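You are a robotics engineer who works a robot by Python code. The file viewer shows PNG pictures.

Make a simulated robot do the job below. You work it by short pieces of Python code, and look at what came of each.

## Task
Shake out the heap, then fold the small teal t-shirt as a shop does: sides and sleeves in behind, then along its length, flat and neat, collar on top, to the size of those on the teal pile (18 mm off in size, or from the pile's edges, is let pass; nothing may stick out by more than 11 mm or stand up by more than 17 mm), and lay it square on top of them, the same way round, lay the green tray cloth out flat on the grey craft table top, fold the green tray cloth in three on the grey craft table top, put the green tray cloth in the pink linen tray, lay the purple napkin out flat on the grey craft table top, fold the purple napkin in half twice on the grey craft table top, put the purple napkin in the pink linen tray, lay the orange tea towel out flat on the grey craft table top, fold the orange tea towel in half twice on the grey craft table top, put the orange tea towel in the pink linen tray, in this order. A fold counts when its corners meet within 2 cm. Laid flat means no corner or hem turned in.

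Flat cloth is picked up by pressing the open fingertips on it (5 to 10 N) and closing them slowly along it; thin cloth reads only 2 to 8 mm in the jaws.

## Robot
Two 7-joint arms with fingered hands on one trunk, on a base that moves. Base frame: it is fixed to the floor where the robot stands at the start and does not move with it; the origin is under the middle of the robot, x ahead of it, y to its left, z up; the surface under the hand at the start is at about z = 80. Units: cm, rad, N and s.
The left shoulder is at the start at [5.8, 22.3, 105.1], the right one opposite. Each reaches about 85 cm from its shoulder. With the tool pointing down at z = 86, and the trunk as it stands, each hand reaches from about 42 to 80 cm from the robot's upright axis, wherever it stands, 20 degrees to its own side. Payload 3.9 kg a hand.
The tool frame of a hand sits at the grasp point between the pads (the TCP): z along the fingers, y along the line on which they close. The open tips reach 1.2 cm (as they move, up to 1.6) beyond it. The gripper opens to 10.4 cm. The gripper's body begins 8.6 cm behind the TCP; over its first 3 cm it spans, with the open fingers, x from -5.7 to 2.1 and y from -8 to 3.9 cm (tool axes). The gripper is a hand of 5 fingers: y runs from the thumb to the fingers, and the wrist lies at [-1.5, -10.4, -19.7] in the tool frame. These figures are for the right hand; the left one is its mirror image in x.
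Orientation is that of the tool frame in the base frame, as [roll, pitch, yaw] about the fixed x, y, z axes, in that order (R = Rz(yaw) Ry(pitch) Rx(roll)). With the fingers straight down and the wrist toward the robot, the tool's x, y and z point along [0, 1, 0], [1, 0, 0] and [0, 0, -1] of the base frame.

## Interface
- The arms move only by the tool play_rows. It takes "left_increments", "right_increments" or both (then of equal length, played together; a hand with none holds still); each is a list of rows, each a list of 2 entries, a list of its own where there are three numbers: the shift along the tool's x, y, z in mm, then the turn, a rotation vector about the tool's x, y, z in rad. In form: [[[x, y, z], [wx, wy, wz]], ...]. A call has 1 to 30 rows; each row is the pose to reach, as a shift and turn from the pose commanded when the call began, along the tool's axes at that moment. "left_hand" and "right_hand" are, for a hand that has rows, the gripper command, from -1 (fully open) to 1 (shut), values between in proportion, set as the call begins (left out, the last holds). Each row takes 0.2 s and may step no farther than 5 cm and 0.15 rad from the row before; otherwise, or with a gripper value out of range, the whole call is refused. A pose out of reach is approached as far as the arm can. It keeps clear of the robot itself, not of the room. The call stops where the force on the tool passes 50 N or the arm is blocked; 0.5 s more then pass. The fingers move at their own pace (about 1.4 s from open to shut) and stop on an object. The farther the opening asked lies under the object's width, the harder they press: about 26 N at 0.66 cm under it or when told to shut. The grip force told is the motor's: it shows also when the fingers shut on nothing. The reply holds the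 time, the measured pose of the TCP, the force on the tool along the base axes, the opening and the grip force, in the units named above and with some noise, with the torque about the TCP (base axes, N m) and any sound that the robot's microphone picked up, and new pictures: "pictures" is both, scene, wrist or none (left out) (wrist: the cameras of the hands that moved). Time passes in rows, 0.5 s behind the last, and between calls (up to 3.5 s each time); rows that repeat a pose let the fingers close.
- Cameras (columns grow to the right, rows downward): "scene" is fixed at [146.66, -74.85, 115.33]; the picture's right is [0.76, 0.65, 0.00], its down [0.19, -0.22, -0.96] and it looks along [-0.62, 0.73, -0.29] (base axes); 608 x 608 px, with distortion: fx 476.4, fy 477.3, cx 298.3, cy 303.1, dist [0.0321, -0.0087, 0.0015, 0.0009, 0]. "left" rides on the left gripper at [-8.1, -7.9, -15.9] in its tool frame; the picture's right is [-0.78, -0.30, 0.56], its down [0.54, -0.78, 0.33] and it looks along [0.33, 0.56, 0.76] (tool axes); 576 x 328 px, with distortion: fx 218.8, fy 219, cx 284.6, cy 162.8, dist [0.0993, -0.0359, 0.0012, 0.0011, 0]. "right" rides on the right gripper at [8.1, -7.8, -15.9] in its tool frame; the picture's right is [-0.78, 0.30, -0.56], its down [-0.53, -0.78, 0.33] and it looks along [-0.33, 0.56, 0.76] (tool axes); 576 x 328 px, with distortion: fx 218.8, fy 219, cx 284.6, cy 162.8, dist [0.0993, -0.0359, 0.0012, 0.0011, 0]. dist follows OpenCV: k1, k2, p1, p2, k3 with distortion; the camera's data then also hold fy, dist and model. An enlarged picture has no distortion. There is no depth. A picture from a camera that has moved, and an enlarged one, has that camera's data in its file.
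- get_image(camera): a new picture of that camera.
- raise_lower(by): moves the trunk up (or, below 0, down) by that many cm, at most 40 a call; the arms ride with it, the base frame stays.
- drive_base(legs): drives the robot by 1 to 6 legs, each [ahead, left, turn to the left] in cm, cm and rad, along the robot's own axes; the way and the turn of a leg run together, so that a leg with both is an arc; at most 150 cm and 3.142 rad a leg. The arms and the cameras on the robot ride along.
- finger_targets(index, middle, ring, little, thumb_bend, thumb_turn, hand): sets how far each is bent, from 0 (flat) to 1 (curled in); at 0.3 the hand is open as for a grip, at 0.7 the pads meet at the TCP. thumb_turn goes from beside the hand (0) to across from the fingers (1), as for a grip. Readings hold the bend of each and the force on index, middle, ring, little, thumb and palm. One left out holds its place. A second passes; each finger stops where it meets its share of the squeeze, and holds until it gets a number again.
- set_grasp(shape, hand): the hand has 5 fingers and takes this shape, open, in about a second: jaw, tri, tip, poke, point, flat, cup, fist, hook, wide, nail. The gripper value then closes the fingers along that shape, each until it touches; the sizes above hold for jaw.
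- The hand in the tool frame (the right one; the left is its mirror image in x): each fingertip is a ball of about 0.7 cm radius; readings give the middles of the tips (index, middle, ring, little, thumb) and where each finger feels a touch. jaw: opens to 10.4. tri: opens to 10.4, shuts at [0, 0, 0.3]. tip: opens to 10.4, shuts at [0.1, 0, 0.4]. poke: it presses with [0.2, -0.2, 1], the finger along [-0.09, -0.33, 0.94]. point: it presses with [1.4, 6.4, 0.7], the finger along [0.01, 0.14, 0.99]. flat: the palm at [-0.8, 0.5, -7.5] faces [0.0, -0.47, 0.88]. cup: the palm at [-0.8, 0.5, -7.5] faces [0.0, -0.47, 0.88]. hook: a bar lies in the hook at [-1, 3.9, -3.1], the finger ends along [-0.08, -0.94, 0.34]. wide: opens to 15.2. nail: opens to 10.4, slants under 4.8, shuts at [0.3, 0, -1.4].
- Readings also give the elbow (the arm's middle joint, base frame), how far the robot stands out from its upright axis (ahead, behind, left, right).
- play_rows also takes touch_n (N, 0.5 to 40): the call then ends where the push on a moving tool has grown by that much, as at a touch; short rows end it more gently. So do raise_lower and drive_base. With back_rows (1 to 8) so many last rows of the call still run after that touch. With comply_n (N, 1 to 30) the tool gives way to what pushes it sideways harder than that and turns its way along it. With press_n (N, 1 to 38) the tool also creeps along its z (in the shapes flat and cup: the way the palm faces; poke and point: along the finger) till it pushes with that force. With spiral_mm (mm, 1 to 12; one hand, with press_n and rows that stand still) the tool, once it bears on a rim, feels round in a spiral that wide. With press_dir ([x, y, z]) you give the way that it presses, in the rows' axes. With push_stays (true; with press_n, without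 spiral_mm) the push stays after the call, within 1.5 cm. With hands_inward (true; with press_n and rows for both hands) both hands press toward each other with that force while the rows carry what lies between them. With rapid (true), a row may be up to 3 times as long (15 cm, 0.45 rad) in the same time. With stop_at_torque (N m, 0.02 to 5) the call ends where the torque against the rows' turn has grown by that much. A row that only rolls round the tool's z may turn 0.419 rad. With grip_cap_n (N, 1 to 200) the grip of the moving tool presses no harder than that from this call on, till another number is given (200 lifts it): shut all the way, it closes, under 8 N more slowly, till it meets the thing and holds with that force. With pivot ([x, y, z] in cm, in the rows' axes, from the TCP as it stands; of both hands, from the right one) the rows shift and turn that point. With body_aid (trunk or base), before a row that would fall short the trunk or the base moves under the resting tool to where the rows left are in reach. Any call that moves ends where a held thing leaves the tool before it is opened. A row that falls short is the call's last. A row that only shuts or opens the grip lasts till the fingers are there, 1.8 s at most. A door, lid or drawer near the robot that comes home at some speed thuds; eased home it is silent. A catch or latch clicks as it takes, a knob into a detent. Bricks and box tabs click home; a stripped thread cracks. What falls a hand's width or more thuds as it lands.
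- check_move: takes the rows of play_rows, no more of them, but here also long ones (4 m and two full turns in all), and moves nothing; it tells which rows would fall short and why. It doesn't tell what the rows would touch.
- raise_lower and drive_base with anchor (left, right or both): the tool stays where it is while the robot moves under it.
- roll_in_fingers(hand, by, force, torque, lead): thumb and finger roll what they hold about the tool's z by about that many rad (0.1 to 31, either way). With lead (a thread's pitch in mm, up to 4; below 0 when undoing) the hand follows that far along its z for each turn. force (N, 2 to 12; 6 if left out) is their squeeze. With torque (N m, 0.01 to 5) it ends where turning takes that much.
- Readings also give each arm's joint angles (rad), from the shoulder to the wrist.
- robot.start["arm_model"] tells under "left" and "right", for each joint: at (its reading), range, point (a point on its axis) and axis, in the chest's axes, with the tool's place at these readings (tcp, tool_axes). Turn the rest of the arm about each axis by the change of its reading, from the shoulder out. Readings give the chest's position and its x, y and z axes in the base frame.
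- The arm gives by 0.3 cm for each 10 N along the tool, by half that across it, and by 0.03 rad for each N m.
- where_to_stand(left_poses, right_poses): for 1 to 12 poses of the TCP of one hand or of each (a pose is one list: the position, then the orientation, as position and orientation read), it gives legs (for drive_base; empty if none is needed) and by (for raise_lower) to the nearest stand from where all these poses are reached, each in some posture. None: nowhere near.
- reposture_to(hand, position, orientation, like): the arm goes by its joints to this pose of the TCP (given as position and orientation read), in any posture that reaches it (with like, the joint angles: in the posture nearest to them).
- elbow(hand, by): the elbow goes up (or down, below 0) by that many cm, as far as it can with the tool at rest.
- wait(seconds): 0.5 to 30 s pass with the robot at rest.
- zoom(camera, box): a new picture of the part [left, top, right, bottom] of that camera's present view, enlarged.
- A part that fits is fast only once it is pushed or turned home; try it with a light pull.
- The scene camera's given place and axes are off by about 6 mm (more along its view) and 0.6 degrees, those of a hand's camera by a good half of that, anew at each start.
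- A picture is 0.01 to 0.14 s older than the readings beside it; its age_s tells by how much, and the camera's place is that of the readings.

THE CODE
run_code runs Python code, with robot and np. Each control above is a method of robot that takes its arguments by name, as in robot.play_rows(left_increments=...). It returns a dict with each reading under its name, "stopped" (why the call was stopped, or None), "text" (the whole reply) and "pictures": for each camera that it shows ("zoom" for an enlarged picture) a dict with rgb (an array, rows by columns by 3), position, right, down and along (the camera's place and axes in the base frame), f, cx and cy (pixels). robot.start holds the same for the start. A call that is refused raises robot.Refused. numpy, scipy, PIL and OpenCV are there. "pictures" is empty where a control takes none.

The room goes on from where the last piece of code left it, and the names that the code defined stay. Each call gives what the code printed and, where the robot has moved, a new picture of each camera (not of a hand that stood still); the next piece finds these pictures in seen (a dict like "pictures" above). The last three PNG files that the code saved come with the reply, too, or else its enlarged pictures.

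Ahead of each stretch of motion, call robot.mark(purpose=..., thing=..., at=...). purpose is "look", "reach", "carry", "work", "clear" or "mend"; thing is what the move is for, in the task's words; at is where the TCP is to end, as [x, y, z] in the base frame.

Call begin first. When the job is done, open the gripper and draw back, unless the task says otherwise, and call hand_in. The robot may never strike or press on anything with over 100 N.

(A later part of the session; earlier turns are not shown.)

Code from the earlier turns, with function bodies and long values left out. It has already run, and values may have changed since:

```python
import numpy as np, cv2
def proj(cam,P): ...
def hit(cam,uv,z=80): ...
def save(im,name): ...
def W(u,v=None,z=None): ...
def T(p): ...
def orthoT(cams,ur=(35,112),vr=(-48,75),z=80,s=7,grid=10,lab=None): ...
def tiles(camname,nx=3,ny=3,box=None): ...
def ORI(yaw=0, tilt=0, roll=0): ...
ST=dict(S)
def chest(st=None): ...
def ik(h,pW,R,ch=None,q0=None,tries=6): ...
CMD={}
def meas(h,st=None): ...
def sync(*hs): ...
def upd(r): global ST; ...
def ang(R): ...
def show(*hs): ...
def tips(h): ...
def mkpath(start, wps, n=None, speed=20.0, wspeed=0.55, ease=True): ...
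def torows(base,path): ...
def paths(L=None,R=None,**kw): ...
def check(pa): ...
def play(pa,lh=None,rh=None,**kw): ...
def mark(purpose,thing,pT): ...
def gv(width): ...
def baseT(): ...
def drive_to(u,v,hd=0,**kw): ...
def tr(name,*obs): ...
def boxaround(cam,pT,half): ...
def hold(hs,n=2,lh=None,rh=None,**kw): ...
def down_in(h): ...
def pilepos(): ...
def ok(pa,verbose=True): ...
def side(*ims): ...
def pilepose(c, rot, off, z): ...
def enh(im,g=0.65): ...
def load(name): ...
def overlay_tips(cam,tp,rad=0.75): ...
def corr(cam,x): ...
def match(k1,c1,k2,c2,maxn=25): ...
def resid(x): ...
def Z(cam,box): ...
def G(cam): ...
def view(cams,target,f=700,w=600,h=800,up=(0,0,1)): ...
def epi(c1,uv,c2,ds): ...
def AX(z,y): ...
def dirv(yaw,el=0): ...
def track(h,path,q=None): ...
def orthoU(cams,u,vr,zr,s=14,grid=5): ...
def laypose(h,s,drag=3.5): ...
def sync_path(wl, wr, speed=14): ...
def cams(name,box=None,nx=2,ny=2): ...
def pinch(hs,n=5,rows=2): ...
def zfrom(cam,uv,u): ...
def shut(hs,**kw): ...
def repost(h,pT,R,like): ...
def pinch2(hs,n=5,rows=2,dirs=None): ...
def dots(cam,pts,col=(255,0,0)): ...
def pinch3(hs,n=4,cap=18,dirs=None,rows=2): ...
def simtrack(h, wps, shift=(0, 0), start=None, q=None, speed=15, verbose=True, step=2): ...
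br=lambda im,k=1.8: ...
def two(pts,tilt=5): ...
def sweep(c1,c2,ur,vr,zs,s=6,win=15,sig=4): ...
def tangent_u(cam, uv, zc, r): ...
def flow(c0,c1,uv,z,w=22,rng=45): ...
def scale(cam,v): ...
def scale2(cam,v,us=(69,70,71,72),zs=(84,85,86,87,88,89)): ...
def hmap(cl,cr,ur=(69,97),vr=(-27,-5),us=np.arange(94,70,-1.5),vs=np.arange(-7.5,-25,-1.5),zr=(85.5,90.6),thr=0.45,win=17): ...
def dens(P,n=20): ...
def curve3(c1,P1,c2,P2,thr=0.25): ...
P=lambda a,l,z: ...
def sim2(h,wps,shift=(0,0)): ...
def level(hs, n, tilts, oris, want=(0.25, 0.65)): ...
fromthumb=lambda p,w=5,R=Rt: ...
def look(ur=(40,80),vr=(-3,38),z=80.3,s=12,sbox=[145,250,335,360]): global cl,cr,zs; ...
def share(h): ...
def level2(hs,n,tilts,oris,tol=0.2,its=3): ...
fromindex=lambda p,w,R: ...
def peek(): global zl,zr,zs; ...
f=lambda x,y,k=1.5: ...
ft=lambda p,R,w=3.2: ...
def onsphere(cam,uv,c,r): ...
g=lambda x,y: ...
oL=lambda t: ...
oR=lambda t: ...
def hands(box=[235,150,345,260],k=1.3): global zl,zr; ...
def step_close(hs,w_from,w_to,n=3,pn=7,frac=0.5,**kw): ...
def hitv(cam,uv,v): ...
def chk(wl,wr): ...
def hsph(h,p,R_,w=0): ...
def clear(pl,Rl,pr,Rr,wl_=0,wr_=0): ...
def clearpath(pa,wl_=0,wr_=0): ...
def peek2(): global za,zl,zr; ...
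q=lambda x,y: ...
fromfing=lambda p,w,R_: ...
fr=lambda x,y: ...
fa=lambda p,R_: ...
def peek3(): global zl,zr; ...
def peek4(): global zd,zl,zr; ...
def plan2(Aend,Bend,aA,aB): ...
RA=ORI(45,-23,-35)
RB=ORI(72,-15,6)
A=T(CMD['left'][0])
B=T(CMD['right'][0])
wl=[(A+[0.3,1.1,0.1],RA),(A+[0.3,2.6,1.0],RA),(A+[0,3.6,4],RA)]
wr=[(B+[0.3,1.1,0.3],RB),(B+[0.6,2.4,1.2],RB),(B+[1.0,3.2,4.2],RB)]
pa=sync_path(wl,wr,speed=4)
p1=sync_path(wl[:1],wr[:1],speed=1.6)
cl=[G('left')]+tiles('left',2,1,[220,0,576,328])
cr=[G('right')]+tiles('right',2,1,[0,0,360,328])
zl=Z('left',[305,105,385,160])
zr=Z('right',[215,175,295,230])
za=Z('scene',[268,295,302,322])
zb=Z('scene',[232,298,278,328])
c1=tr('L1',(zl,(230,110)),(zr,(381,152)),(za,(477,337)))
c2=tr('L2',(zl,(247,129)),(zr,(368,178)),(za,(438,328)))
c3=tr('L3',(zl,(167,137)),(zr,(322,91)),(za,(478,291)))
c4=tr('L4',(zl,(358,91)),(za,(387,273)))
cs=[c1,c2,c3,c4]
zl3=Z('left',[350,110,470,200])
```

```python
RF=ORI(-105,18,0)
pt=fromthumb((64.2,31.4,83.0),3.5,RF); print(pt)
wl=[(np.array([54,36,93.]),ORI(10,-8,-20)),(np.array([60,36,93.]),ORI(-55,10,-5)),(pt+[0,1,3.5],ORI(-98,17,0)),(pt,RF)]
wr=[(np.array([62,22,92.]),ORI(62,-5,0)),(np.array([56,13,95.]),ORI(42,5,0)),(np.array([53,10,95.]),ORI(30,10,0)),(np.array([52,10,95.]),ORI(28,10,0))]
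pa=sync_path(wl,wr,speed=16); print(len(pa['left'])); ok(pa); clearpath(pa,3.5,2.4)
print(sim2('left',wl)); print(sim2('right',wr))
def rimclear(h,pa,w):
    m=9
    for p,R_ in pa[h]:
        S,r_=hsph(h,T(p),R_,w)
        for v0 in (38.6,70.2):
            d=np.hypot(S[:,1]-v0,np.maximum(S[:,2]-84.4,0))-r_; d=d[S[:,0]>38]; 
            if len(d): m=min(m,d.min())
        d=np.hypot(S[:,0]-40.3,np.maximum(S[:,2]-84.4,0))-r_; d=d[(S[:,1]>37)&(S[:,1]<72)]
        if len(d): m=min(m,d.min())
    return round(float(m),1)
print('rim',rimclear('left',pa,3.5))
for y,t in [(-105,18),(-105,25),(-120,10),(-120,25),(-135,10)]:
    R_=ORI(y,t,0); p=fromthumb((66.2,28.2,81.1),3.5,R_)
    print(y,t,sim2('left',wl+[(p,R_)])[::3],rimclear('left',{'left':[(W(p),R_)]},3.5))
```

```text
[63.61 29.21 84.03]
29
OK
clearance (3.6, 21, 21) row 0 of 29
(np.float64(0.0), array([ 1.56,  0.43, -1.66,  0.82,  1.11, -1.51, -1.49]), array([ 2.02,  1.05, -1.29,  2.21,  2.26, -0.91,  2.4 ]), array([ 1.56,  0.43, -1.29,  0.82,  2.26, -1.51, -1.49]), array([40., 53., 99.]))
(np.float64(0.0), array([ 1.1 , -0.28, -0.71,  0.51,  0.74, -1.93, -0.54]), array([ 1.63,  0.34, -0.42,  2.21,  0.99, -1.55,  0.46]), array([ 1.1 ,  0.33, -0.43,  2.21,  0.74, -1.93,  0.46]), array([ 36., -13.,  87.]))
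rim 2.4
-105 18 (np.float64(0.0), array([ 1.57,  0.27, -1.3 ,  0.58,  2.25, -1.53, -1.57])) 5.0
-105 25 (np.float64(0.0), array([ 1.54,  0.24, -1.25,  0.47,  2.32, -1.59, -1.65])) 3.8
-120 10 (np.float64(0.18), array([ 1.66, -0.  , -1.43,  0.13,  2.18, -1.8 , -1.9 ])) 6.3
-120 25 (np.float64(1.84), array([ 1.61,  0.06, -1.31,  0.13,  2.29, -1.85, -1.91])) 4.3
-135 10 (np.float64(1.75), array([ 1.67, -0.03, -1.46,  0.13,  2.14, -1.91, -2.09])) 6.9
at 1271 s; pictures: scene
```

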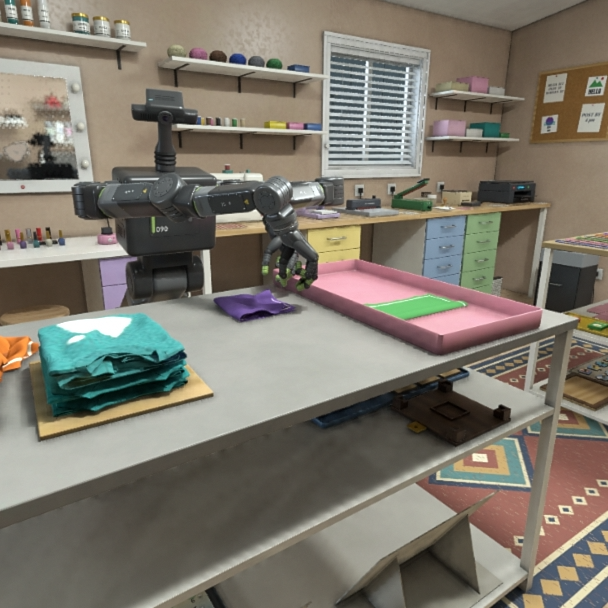

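```python
mark('mend','purple napkin',(63.6,29.2,84.3))
drive_to(9.3,19.5)
RF=ORI(-105,26,0)
pt=fromthumb((64.3,31.4,82.6),3.5,RF); print(pt)
wl=[(np.array([58,36,93.]),ORI(10,-8,-20)),(np.array([61,36,93.]),ORI(-55,12,-5)),(pt+[0,1,3.5],ORI(-98,24,0)),(pt,RF)]
wr=[(np.array([66,22,93.]),ORI(62,-5,0)),(np.array([60,12,96.]),ORI(45,5,0)),(np.array([58,7,97.]),ORI(36,8,0)),(np.array([58,6,97.]),ORI(35,8,0))]
pa=sync_path(wl,wr,speed=16); print(len(pa['left']))
if ok(pa) and clearpath(pa,3.5,2.4)>1.5 and rimclear('left',pa,3.5)>1.5:
    r=play(pa,lh=gv(3.5)); show(); print(tips('left').round(2)); print(T(ST['right_elbow']).round(1))
    zl=Z('left',[230,140,350,240]); za=Z('scene',[255,280,315,325]); save(br(zl['rgb'],1.5),'a.png'); save(br(za['rgb'],1.4),'b.png')
```

```text
base [ 9.17 19.87 -0.  ] None
[63.76 29.37 83.93]
29
OK
clearance (3.6, 21, 21) row 0 of 29
L T [63.8  29.16 83.97] ytr [-105.    26.2    0. ] F [-0.3  0.3 -1. ] w 3.42 gf 0.1 ff [0.1, 0.1, 0.0, 0.0, 0.0, 0.0] q [ 1.47  0.6  -1.28  1.14  2.4  -1.36 -1.44]
R T [57.86  5.76 97.08] ytr [35.2  8.1  0.2] F [0.5 0.2 0.6] w 2.26 gf 0.0 ff [0.1, 0.0, 0.1, 0.1, 0.0, 0.1] q [ 1.31  0.75 -0.61  2.12  1.2  -1.6   0.45]
  t 1278.8 stopped None
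[[62.38 27.09 84.71]
 [64.02 26.65 84.72]
 [67.04 31.49 88.6 ]
 [68.29 31.57 89.12]
 [64.33 31.16 82.61]]
[ 38.4 -24.   95.5]
at 1279 s; pictures: scene, right, left, a.png, b.png
```

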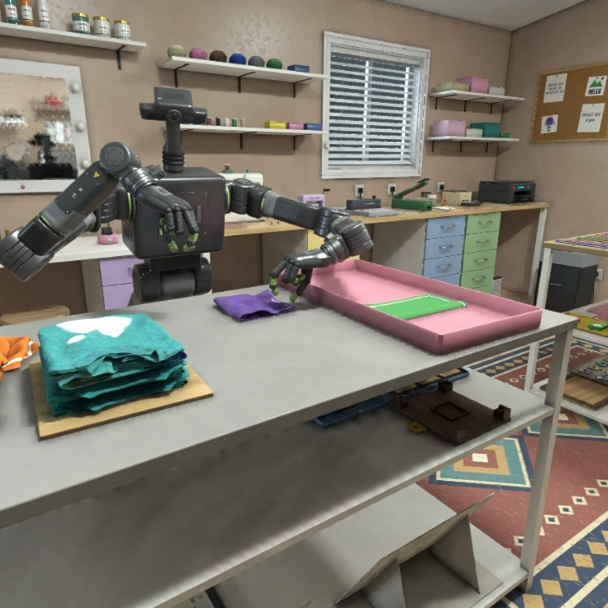

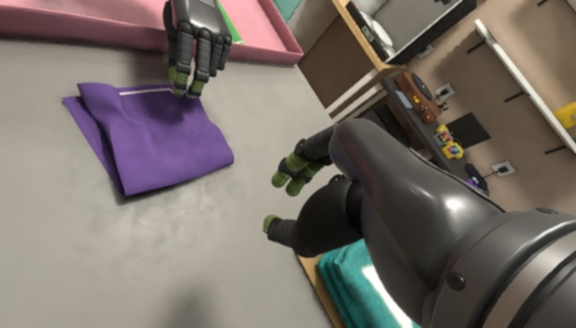

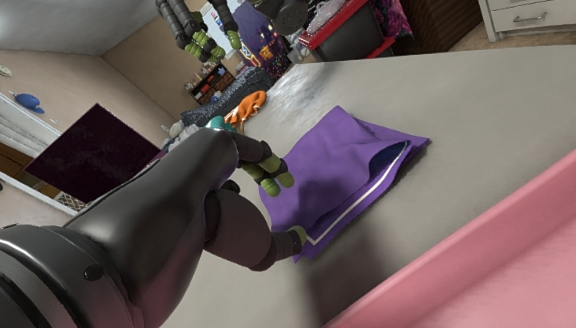

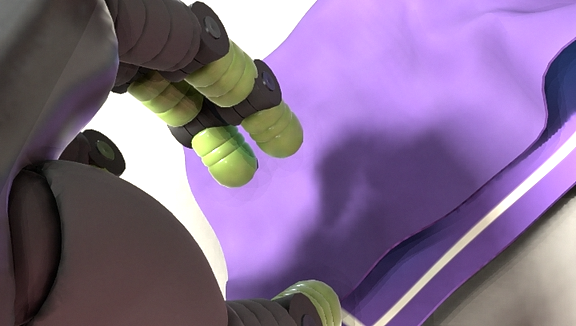

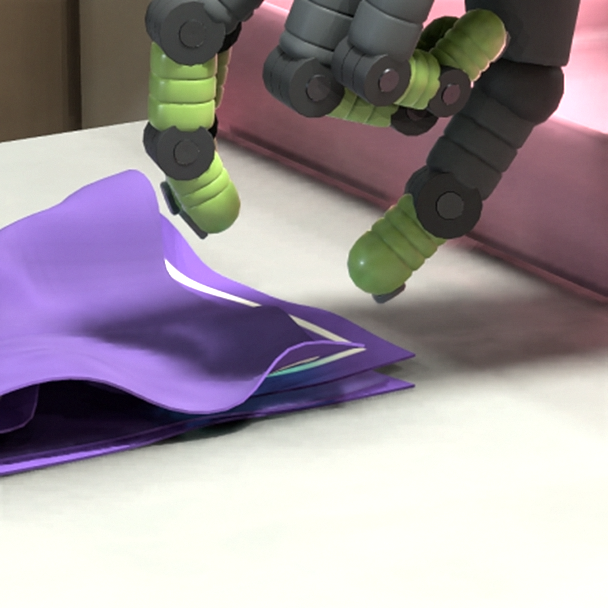

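```python
zl=Z('left',[265,210,345,275]); 
im=br(zl['rgb'],1.7); im2=br(za['rgb'],1.4)
tp=tips('left')
for cam,i_ in((zl,im),(za,im2)):
    for P,c in[(tp[4],(255,0,0)),(c1,(0,255,255)),(c3,(0,255,255)),(c4,(255,255,0)),([tp[4][0],tp[4][1],80.2],(255,128,0))]:
        uv=proj(cam,W(np.array(P,float))); cv2.circle(i_,tuple(int(a) for a in np.ravel(uv)),3,c,-1)
save(im,'a.png'); save(im2,'b.png')
```

```text
at 1279 s; pictures: a.png, b.png
```

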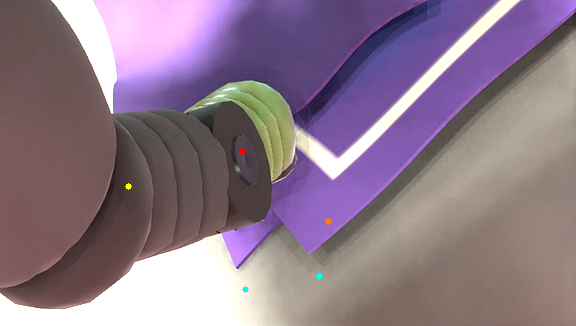

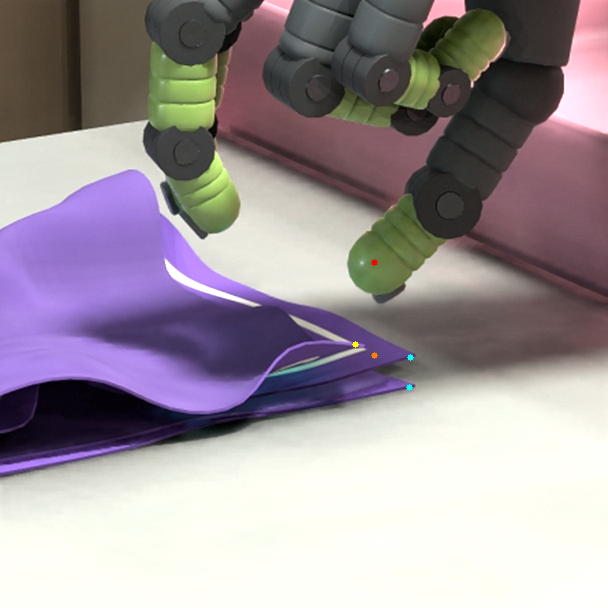

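```python
c1=tr('L1',(zl,(238,268)),(za,(415,386)))
c3=tr('L3',(zl,(311,253)),(za,(415,355)))
tr('stripe corner',(zl,(335,177)),(za,(364,348)))
print(T(hit(zl,(238,268),80.1)).round(2),T(hit(zl,(311,253),80.5)).round(2))
```

```text
L1 [66.35 30.83 80.09] [0.21 0.21]
L3 [64.88 31.78 80.34] [0.2 0.2]
stripe corner [63.91 30.91 80.42] [0.19 0.19]
[66.26 30.61 80.1 ] [64.73 31.7  80.5 ]
at 1279 s; pictures: none, as the robot has not moved
```

```python
pt=fromthumb((64.15,31.45,80.5),3.5,RF)
mark('mend','purple napkin',pt)
r=play(paths(L=[(pt,RF)],speed=2.5),touch_n=1.2); show('left'); print(tips('left')[4].round(2))
p=T(CMD['left'][0])
r=play(paths(L=[(p+[0.85,-0.7,0],RF)],n=5),press_n=1.5,press_dir=down_in('left')); show('left'); print(tips('left')[4].round(2))
zl=Z('left',[250,170,350,250]); za=Z('scene',[262,288,306,324]); save(br(zl['rgb'],1.7),'a.png'); save(br(za['rgb'],1.4),'b.png')
```

```text
STOPPED: stopped in row 6 (left hand): the force on the tool changed by as much as was asked; the commanded pose now lies on the row's line, as far along as the tool got
L T [63.65 29.15 82.38] ytr [-104.8   26.    -0.1] F [0.1 0.4 1.3] w 3.6 gf 0.0 ff [0.0, 0.0, 0.0, 0.0, 0.0, 0.0] q [ 1.44  0.6  -1.27  1.13  2.38 -1.36 -1.47]
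  t 1280.5 stopped stopped in row 6 (left hand): the force on the tool changed by as much as was asked; the commanded pose now lies on the row's line, as far along as the tool got
[64.18 31.16 81.02]
L T [64.61 28.7  82.59] ytr [-104.8   26.    -0.1] F [ 0.1 -0.1  1.1] w 3.52 gf 0.2 ff [0.1, 0.0, 0.1, 0.1, 0.0, 0.0] q [ 1.45  0.56 -1.27  1.08  2.37 -1.37 -1.47]
  t 1281.8 stopped None
[65.03 30.81 81.31]
at 1282 s; pictures: scene, left, a.png, b.png
```

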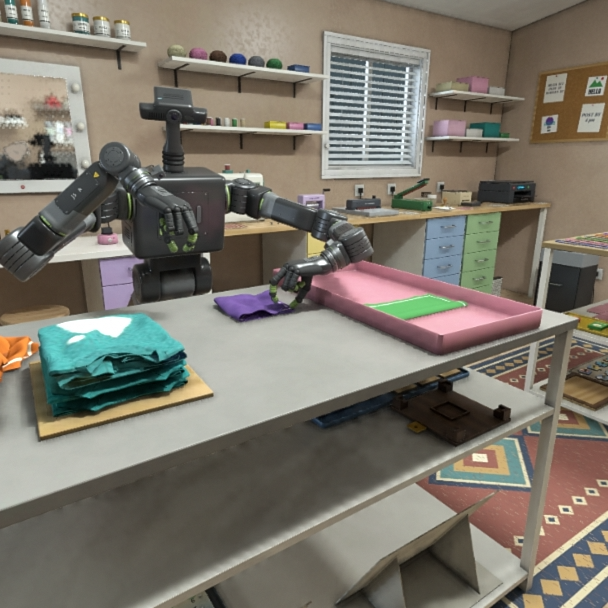

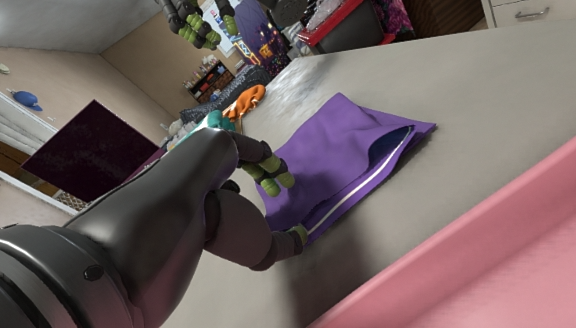

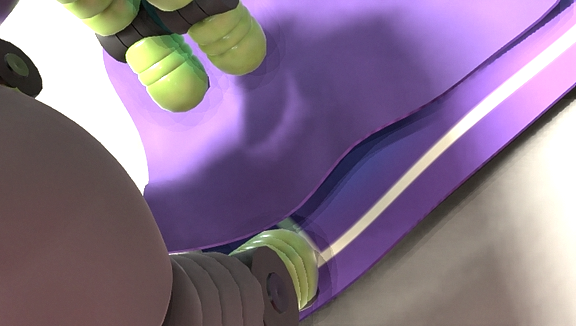

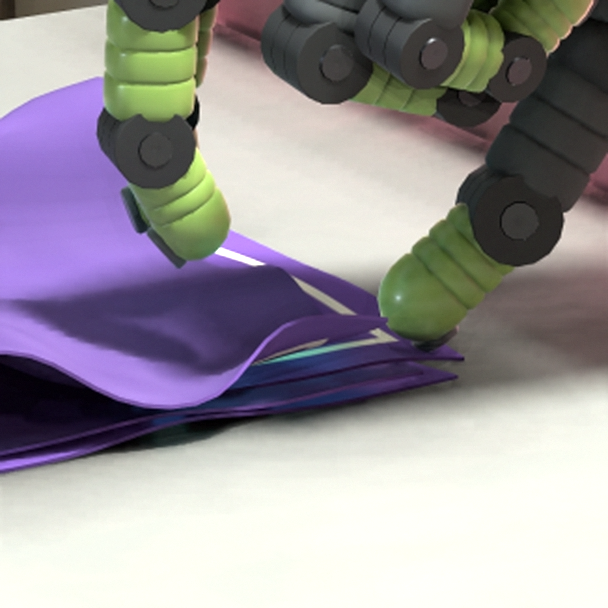

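```python
RG=ORI(-125,27,0)
th0=tips('left')[4]
wl=[(fromthumb(th0+[0.1,0.3,0.7],3.5,RF),RF),(fromthumb((67.4,31.2,82.0),3.5,ORI(-118,27,0)),ORI(-118,27,0)),(fromthumb((68.5,30.2,81.05),3.5,RG),RG)]
pa=paths(L=wl,speed=6); print(sim2('left',wl), rimclear('left',pa,3.5))
if ok(pa):
    mark('mend','purple napkin',wl[-1][0])
    r=play(pa); show('left'); print(tips('left').round(2))
    zl=Z('left',[260,170,360,260]); za=Z('scene',[266,288,310,324]); save(br(zl['rgb'],1.7),'a.png'); save(br(za['rgb'],1.4),'b.png')
```

```text
(np.float64(1.04), array([ 1.47,  0.07, -1.36,  0.13,  2.34, -1.97, -1.96]), array([ 1.6 ,  0.54, -1.27,  1.02,  2.39, -1.43, -1.49]), array([ 1.6 ,  0.07, -1.36,  0.13,  2.34, -1.97, -1.96]), array([ 48.,  43., 100.])) 2.0
left hand would fall short: row 5 (row 5: the arm is stretched; short by 1.1 cm and 0.052 rad; the last pose is in reach with the trunk moved by -15.0 cm; with body_aid the robot looks for a place from which the rows are in reach)
at 1282 s; pictures: scene
```

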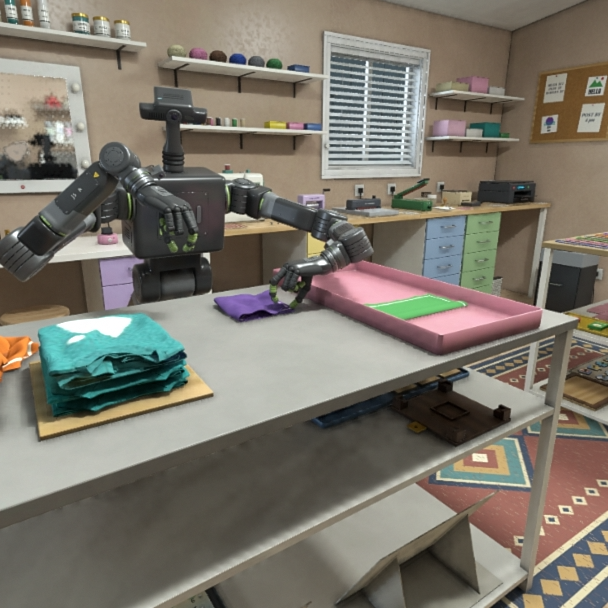

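```python
RG=ORI(-116,27,3)
wl=[(fromthumb(th0+[0.1,0.3,0.7],3.5,RF),RF),(fromthumb((67.3,31.2,82.0),3.5,ORI(-112,27,2)),ORI(-112,27,2)),(fromthumb((68.4,30.3,81.1),3.5,RG),RG)]
pa=paths(L=wl,speed=6); print(sim2('left',wl), rimclear('left',pa,3.5))
if ok(pa):
    mark('mend','purple napkin',wl[-1][0])
    r=play(pa); show('left'); print(tips('left').round(2))
    zl=Z('left',[260,170,360,260]); za=Z('scene',[266,288,310,324]); save(br(zl['rgb'],1.7),'a.png'); save(br(za['rgb'],1.4),'b.png')
```

```text
(np.float64(0.0), array([ 1.47,  0.3 , -1.28,  0.57,  2.37, -1.69, -1.75]), array([ 1.52,  0.53, -1.27,  1.  ,  2.39, -1.45, -1.52]), array([ 1.52,  0.3 , -1.28,  0.57,  2.37, -1.69, -1.75]), array([46., 50., 98.])) 1.9
OK
L T [67.41 28.31 82.41] ytr [-116.6   26.8    3.3] F [0.1 0.6 1.6] w 3.52 gf 0.0 ff [0.0, 0.0, 0.1, 0.1, 2.6, 0.1] q [ 1.51  0.32 -1.26  0.61  2.35 -1.68 -1.74]
  t 1283.3 stopped None
[[65.62 26.54 83.13]
 [67.16 25.83 83.23]
 [70.81 30.18 87.13]
 [72.04 30.05 87.7 ]
 [68.3  30.06 81.06]]
at 1283 s; pictures: scene, left, a.png, b.png
```

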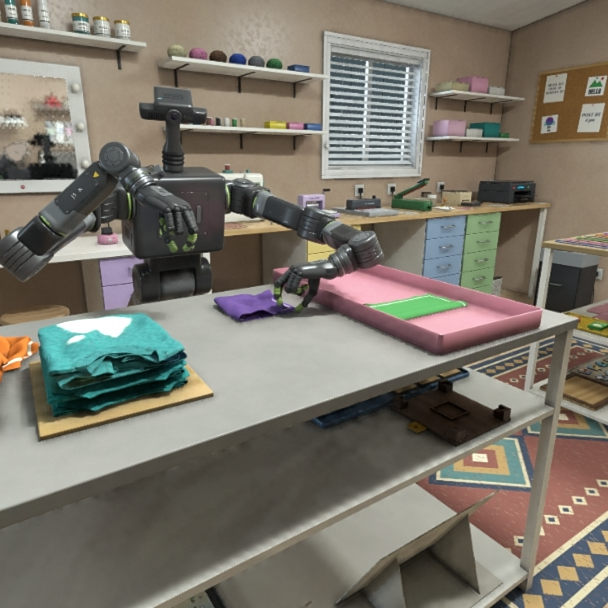

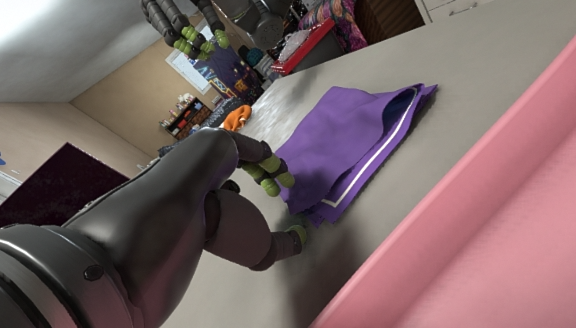

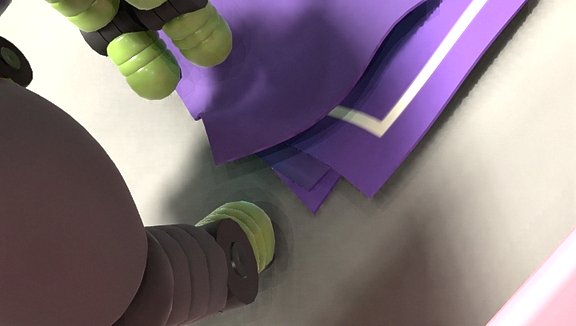

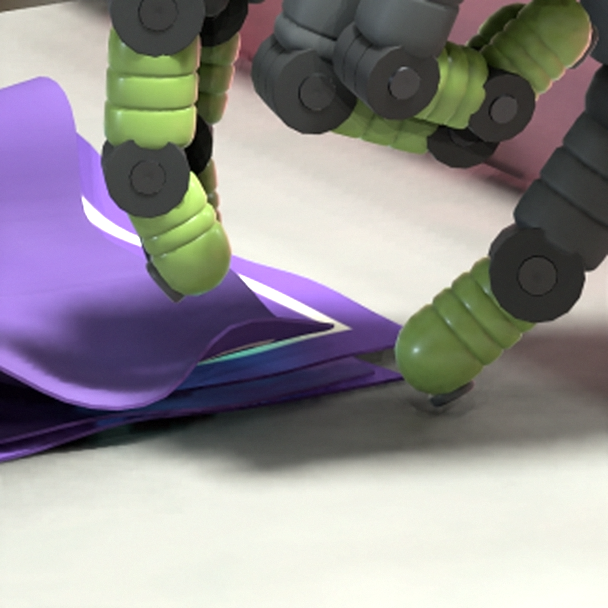

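```python
c4=tr('L4',(zl,(215,164)),(za,(334,325)))
for nm,uv,z in (('L1',(314,212),80.1),('L2',(309,190),80.3),('L3',(371,198),80.5),('stripe',(381,135),80.55)): print(nm,T(hit(zl,uv,z)).round(2))
tr('stripe',(zl,(381,135)),(za,(352,328)))
im2=br(za['rgb'],1.4); tp=tips('left')
for P in tp[[0,1,4]]:
    cv2.circle(im2,tuple(int(a) for a in np.ravel(proj(za,W(P)))),3,(255,0,0),-1)
save(im2,'b.png')
```

```text
L4 [67.61 28.45 81.64] [0.18 0.18]
L1 [66.7  30.17 80.1 ]
L2 [66.42 29.78 80.3 ]
L3 [65.55 31.65 80.5 ]
stripe [64.39 30.66 80.55]
stripe [64.5  30.75 80.4 ] [0.2 0.2]
at 1283 s; pictures: b.png
```

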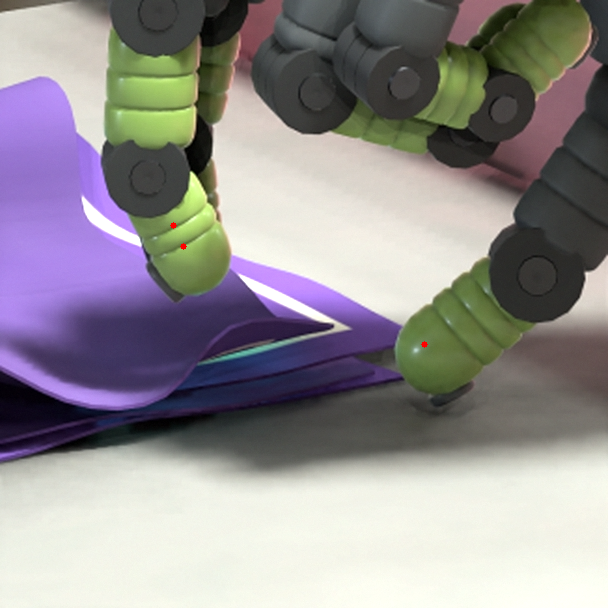

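```python
wl=[(fromthumb((67.55,29.0,81.22),3.5,RG),RG),(fromthumb((66.85,27.9,81.6),3.5,RG),RG)]
mark('mend','purple napkin',wl[-1][0])
r=play(paths(L=wl,speed=3)); show('left'); print(tips('left').round(2))
zl=Z('left',[260,170,360,260]); za=Z('scene',[262,288,306,324]); save(br(zl['rgb'],1.7),'a.png'); save(br(za['rgb'],1.4),'b.png')
```

```text
L T [65.87 26.09 82.67] ytr [-116.5   26.8    3.2] F [ 0.5 -0.6  0.1] w 3.46 gf 0.0 ff [0.0, 0.0, 0.1, 0.1, 0.1, 0.0] q [ 1.48  0.36 -1.24  0.8   2.35 -1.58 -1.65]
  t 1285.4 stopped None
[[64.09 24.32 83.39]
 [65.63 23.61 83.49]
 [69.28 27.97 87.39]
 [70.51 27.84 87.96]
 [66.84 28.02 81.22]]
at 1285 s; pictures: scene, left, a.png, b.png
```

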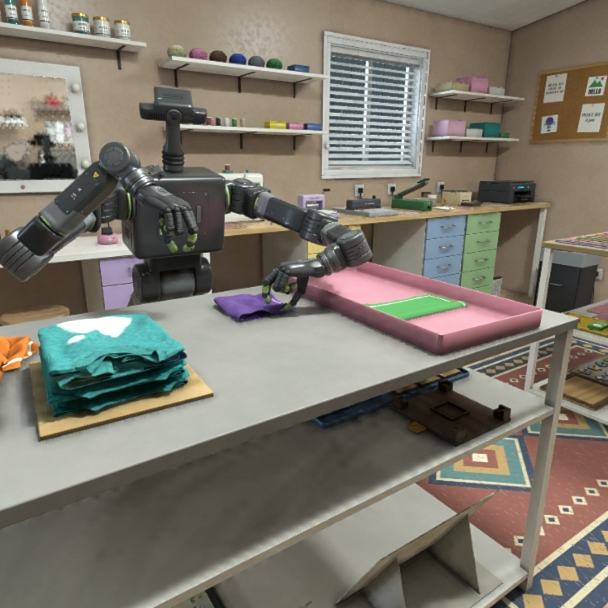

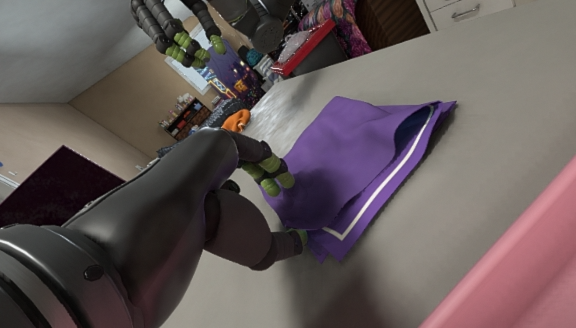

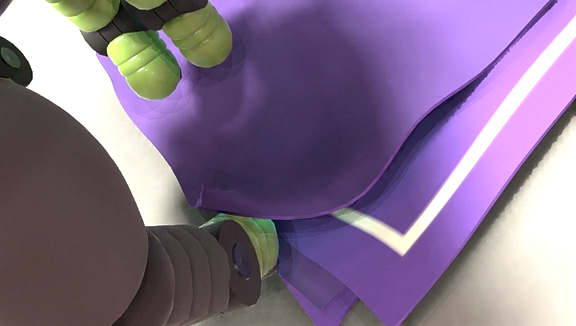

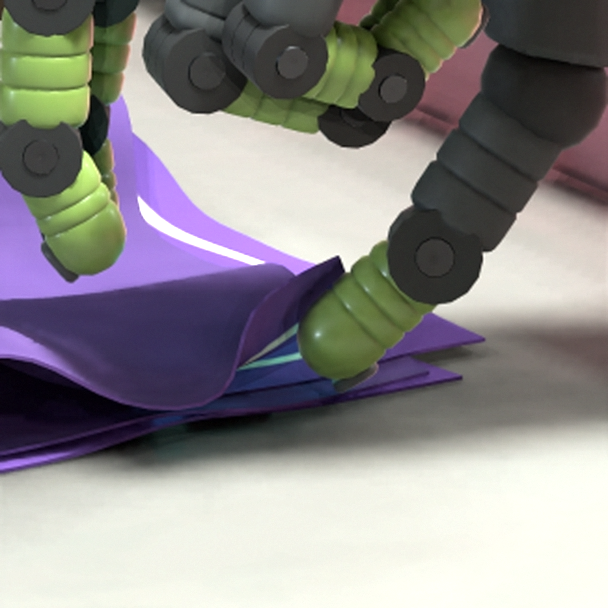

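```python
mark('mend','purple napkin',fromthumb((66.55,27.35,82.1),0,RG))
for w,th in ((2.2,(66.65,27.6,81.95)),(1.0,(66.55,27.4,82.15))):
    r=play(paths(L=[(fromthumb(th,w,RG),RG)],n=2),lh=gv(w))
r=play(paths(L=[(fromthumb((66.5,27.3,82.25),0,RG),RG)],n=3),lh=1,grip_cap_n=10); r=hold(['left'],2)
show('left'); print(tips('left').round(2))
zl=Z('left',[250,170,350,260]); za=Z('scene',[262,288,306,324]); save(br(zl['rgb'],1.7),'a.png'); save(br(za['rgb'],1.4),'b.png')
```

```text
L T [66.21 26.72 82.58] ytr [-116.5   26.8    3.2] F [-0.  -0.3  0.3] w 0.0 gf 9.9 ff [0.0, 0.0, 0.0, 0.0, 0.1, 0.1] q [ 1.49  0.36 -1.24  0.76  2.34 -1.61 -1.66]
  t 1289.4 stopped None
[[65.38 26.95 82.16]
 [67.02 25.97 82.22]
 [69.7  28.94 88.06]
 [70.81 28.82 88.51]
 [66.32 26.76 82.1 ]]
at 1289 s; pictures: scene, left, a.png, b.png
```

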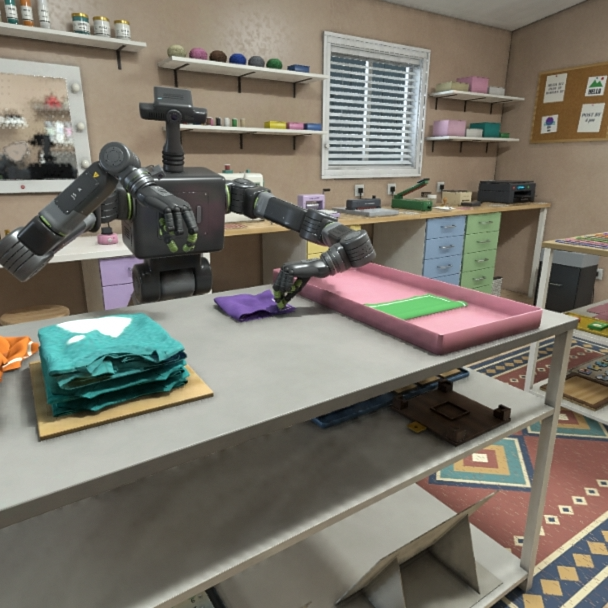

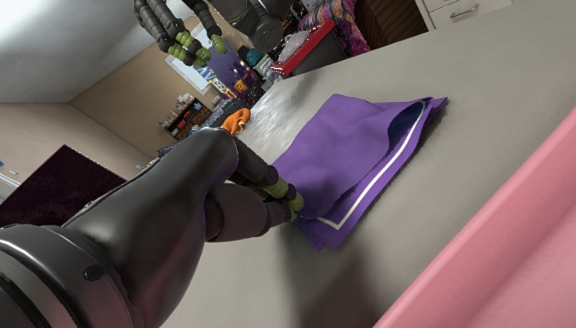

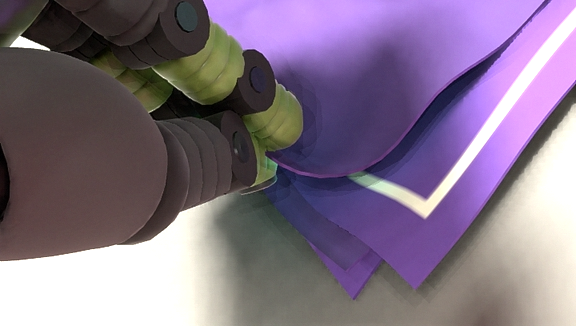

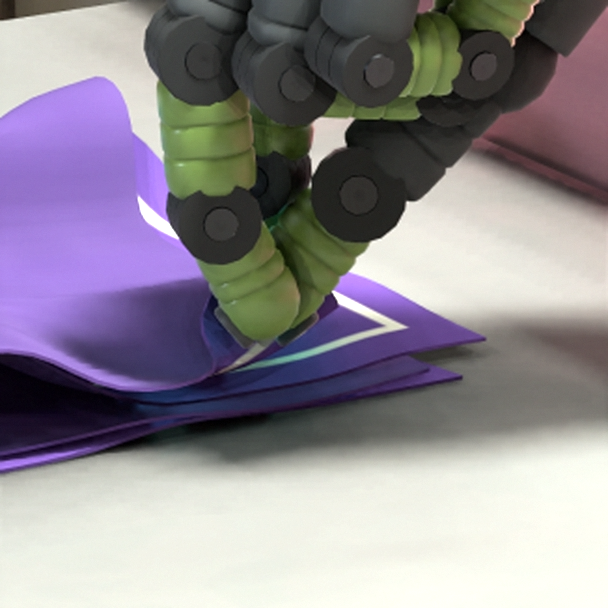

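```python
cl=[G('left')]+tiles('left',2,2,[280,80,460,260]); cr=[G('right'),Z('right',[50,70,240,200])]
save(side(br(orthoT(cl,(47,72),(12,37),80.45,s=22,grid=5),1.4),br(orthoT(cr,(47,72),(12,37),80.45,s=22,grid=5),1.3)),'b.png')
save(np.vstack([br(Z('left',[370,80,460,150])['rgb'],1.6),br(Z('right',[50,70,130,130])['rgb'],1.6)]),'a.png')
```

```text
at 1289 s; pictures: b.png, a.png
```

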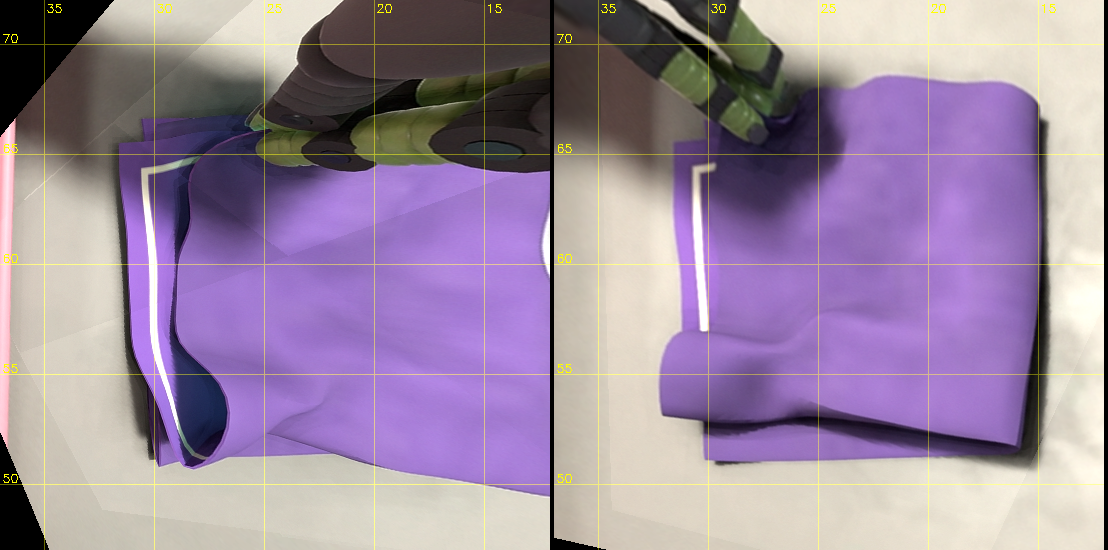

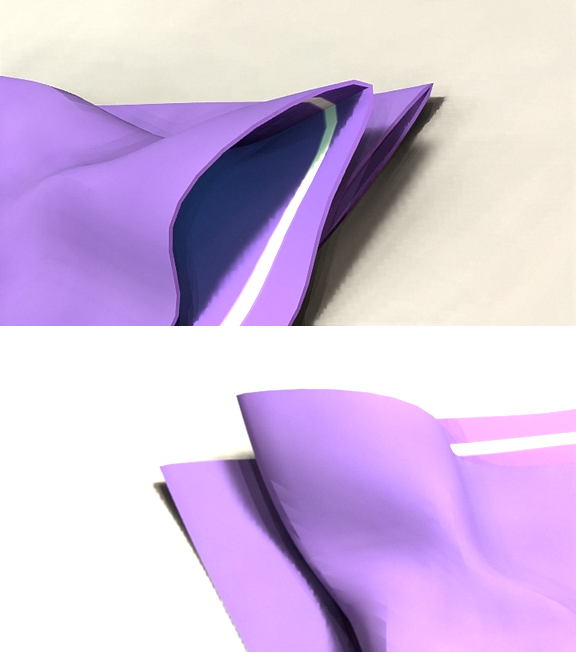

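```python
c1=tr('L1',(zl,(355,299)),(za,(462,377)))
c2=tr('L2',(zl,(347,270)),(za,(430,372)))
c3=tr('L3',(zl,(415,289)),(za,(486,339)))
print(np.round([[np.linalg.norm((a-b)) for a in (c1,c2,c3)] for b in (c1,c2,c3)],2))
zb=Z('scene',[232,298,278,328]); save(br(zb['rgb'],1.8),'c.png')
zr=Z('right',[150,80,240,180]); save(br(zr['rgb'],1.4),'a.png')
for nm,uv in (('kink in',(190,385)),('kink out',(100,408))): print(nm,zfrom(zb,uv,66.6).round(1))
```

```text
L1 [66.75 30.47 80.09] [0.19 0.19]
L2 [66.49 29.93 80.23] [0.22 0.22]
L3 [65.63 31.69 80.31] [0.19 0.19]
[[0.   0.62 1.67]
 [0.62 0.   1.96]
 [1.67 1.96 0.  ]]
kink in [66.6 17.2 80.2]
kink out [66.6 15.5 80.1]
at 1289 s; pictures: c.png, a.png
```

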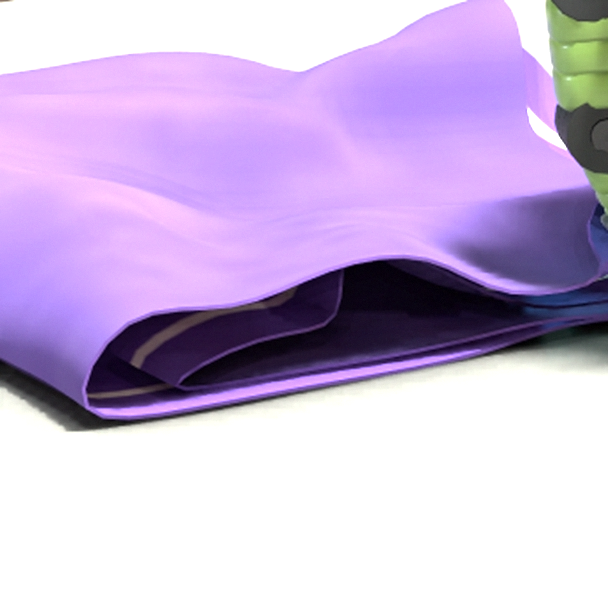

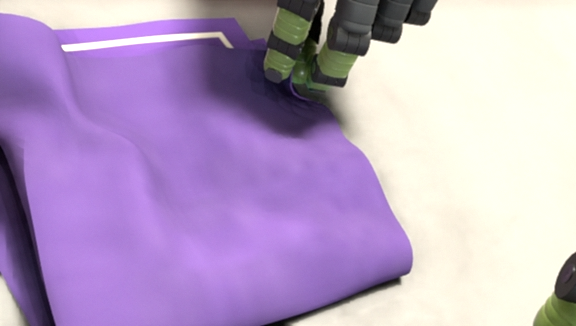

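```python
mark('mend','purple napkin',(60,28.3,85))
r=upd(robot.set_grasp(shape='poke',hand='right')); sync('right'); print(np.round(ST['right_fingertips'],2))
TIP=np.array(ST['right_fingertips'][0],float)
frompoke=lambda p,R_: np.array(p,float)-T(R_@TIP)
RP=ORI(15,28,0)
def hsphp(p,R_):
    S=np.array([list(TIP)+[0.8],[0.4,0.9,-1.8,1],[0.7,2,-4.5,1.1],[0.9,2.6,-7,1.2],[-0.9,2.4,-3.6,1.3],[-2.7,2.4,-3.6,1.3],[-4.3,2,-4.2,1.3],[-0.9,0,-3.5,1.3],[0,-3,-4,1.6],
       [1.2,2.6,-8.3,1.3],[-0.8,2.6,-8.3,1.3],[-2.7,2.4,-8.3,1.3],[-4.5,2,-8.3,1.3],[-0.5,-0.5,-11,2.8],[-3,-0.5,-11,2.8],[0,-4,-5.5,1.4],[0,-5,-9.5,2.3],[-1.5,-6,-15,4],[-1.5,-10.4,-19.7,5],[8.1,-7.8,-15.9,2.3],[4,-8.5,-17.5,1.2]])
    return np.array(p,float)+S[:,:3]@T(R_.T),S[:,3]
def clearp(pl,Rl,pr,Rr,w=0):
    a,ra=hsph('left',pl,Rl,w); b,rb=hsphp(pr,Rr); D=np.linalg.norm(a[:,None]-b[None],axis=2)-ra[:,None]-rb[None]; i,j=np.unravel_index(D.argmin(),D.shape); return round(float(D.min()),1),int(i),int(j)
PL=np.array([64.7,28.6,82.0])
for y,t,ro in [(15,28,0),(30,28,0),(0,30,0),(45,25,0),(70,25,0),(90,25,0),(90,35,0)]:
    R_=ORI(y,t,ro)
    print(y,t,'b',clearp(PL,RG,frompoke((59.5,28.3,81.6),R_),R_),'a',clearp(PL,RG,frompoke((64.5,24.3,81.6),R_),R_),sim2('right',[(frompoke((59.5,28.3,85),R_),R_)])[::3],sim2('right',[(frompoke((64.5,24.3,85),R_),R_)])[::3])
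```

```text
[[ 0.17  0.73  0.42]
 [-0.95 -0.41 -4.25]
 [-2.51 -0.62 -5.1 ]
 [-3.73 -0.86 -5.61]
 [ 1.08 -0.08 -3.85]]
15 28 b (1.4, 5, 4) a (0.6, 6, 2) (np.float64(0.0), array([ 1.09,  0.16, -1.21,  2.04, -0.05, -1.6 ,  1.08])) (np.float64(0.0), array([ 1.06,  0.26, -1.08,  1.99,  0.02, -1.44,  0.98]))
30 28 b (0.9, 5, 5) a (0.9, 6, 2) (np.float64(0.0), array([ 1.01,  0.27, -1.08,  2.08,  0.13, -1.32,  0.83])) (np.float64(0.0), array([ 1.  ,  0.35, -0.95,  1.99,  0.26, -1.18,  0.7 ]))
0 30 b (1.8, 5, 4) a (0.4, 6, 2) (np.float64(0.0), array([ 1.16,  0.04, -1.33,  1.94, -0.18, -1.86,  1.28])) (np.float64(0.0), array([ 1.13,  0.15, -1.21,  1.91, -0.15, -1.7 ,  1.19]))
45 25 b (-0.0, 5, 5) a (0.9, 6, 2) (np.float64(0.0), array([ 1.02,  0.33, -0.97,  2.03,  0.49, -1.13,  0.52])) (np.float64(0.0), array([ 1.03,  0.4 , -0.88,  1.9 ,  0.65, -1.03,  0.35]))
70 25 b (-1.1, 5, 5) a (1.0, 6, 4) (np.float64(0.0), array([ 1.05,  0.36, -0.85,  1.81,  1.14, -0.99, -0.18])) (np.float64(0.0), array([ 1.07,  0.38, -0.76,  1.65,  1.3 , -1.02, -0.4 ]))
90 25 b (-1.3, 5, 6) a (0.7, 6, 4) (np.float64(0.0), array([ 1.09,  0.26, -0.76,  1.54,  1.53, -1.19, -0.71])) (np.float64(0.0), array([ 1.15,  0.26, -0.68,  1.33,  1.61, -1.28, -0.89]))
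90 35 b (-1.4, 6, 6) a (1.4, 6, 4) (np.float64(0.0), array([ 0.98,  0.27, -0.68,  1.54,  1.63, -1.12, -0.85])) (np.float64(0.0), array([ 1.05,  0.26, -0.6 ,  1.32,  1.71, -1.24, -1.02]))
at 1291 s; pictures: scene, right
```

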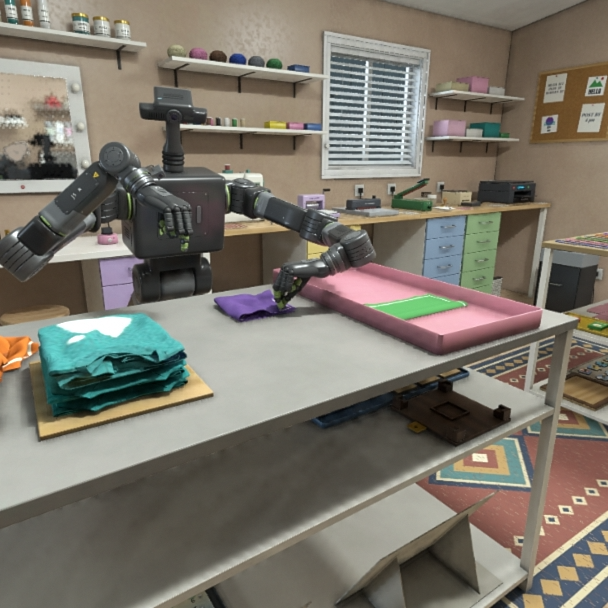

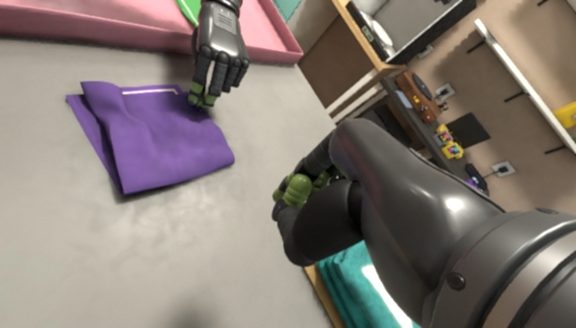

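```python
RP=ORI(12,22,0)
wl=[(np.array([65.9,27.2,83.3]),RG),(np.array([65.2,28.0,83.3]),RG),(np.array([64.75,28.6,82.7]),RG)]
wr=[(frompoke((57,14,92),ORI(26,14,0)),ORI(26,14,0)),(frompoke((57.5,24,88),ORI(16,20,0)),ORI(16,20,0)),(frompoke((58.6,28.0,85.0),RP),RP)]
pa=sync_path(wl,wr,speed=14); print(len(pa['left']),min(clearp(T(a[0]),a[1],T(b[0]),b[1]) for a,b in zip(pa['left'],pa['right'])))
if ok(pa):
    r=play(pa); show()
    za=Z('scene',[205,275,305,335]); save(br(za['rgb'],1.4),'a.png')
    cl=[G('left')]+tiles('left',2,2,[280,80,460,260]); cr=[G('right')]
    save(side(br(cl[0]['rgb'][60:280,230:480],1.4).repeat(2,0).repeat(2,1),br(cr[0]['rgb'],1.3)),'b.png')
```

```text
10 (2.3, 5, 4)
OK
L T [64.57 28.63 82.34] ytr [-116.6   26.8    3.3] F [ 0.2 -0.4  0.7] w 0.0 gf 10.2 ff [0.0, 0.2, 0.0, 0.1, 0.0, 0.0] q [ 1.47  0.45 -1.26  0.89  2.37 -1.57 -1.65]
R T [57.78 27.85 85.28] ytr [12.1 22.  -0.1] F [-0.8 -0.2 -0.1] w 0.01 gf 0.0 ff [0.0, 0.1, 0.0, 0.0, 0.0, 0.1] q [ 1.19  0.13 -1.23  2.03  0.09 -1.74  1.15]
  t 1294.5 stopped None
at 1294 s; pictures: scene, right, left, a.png, b.png
```

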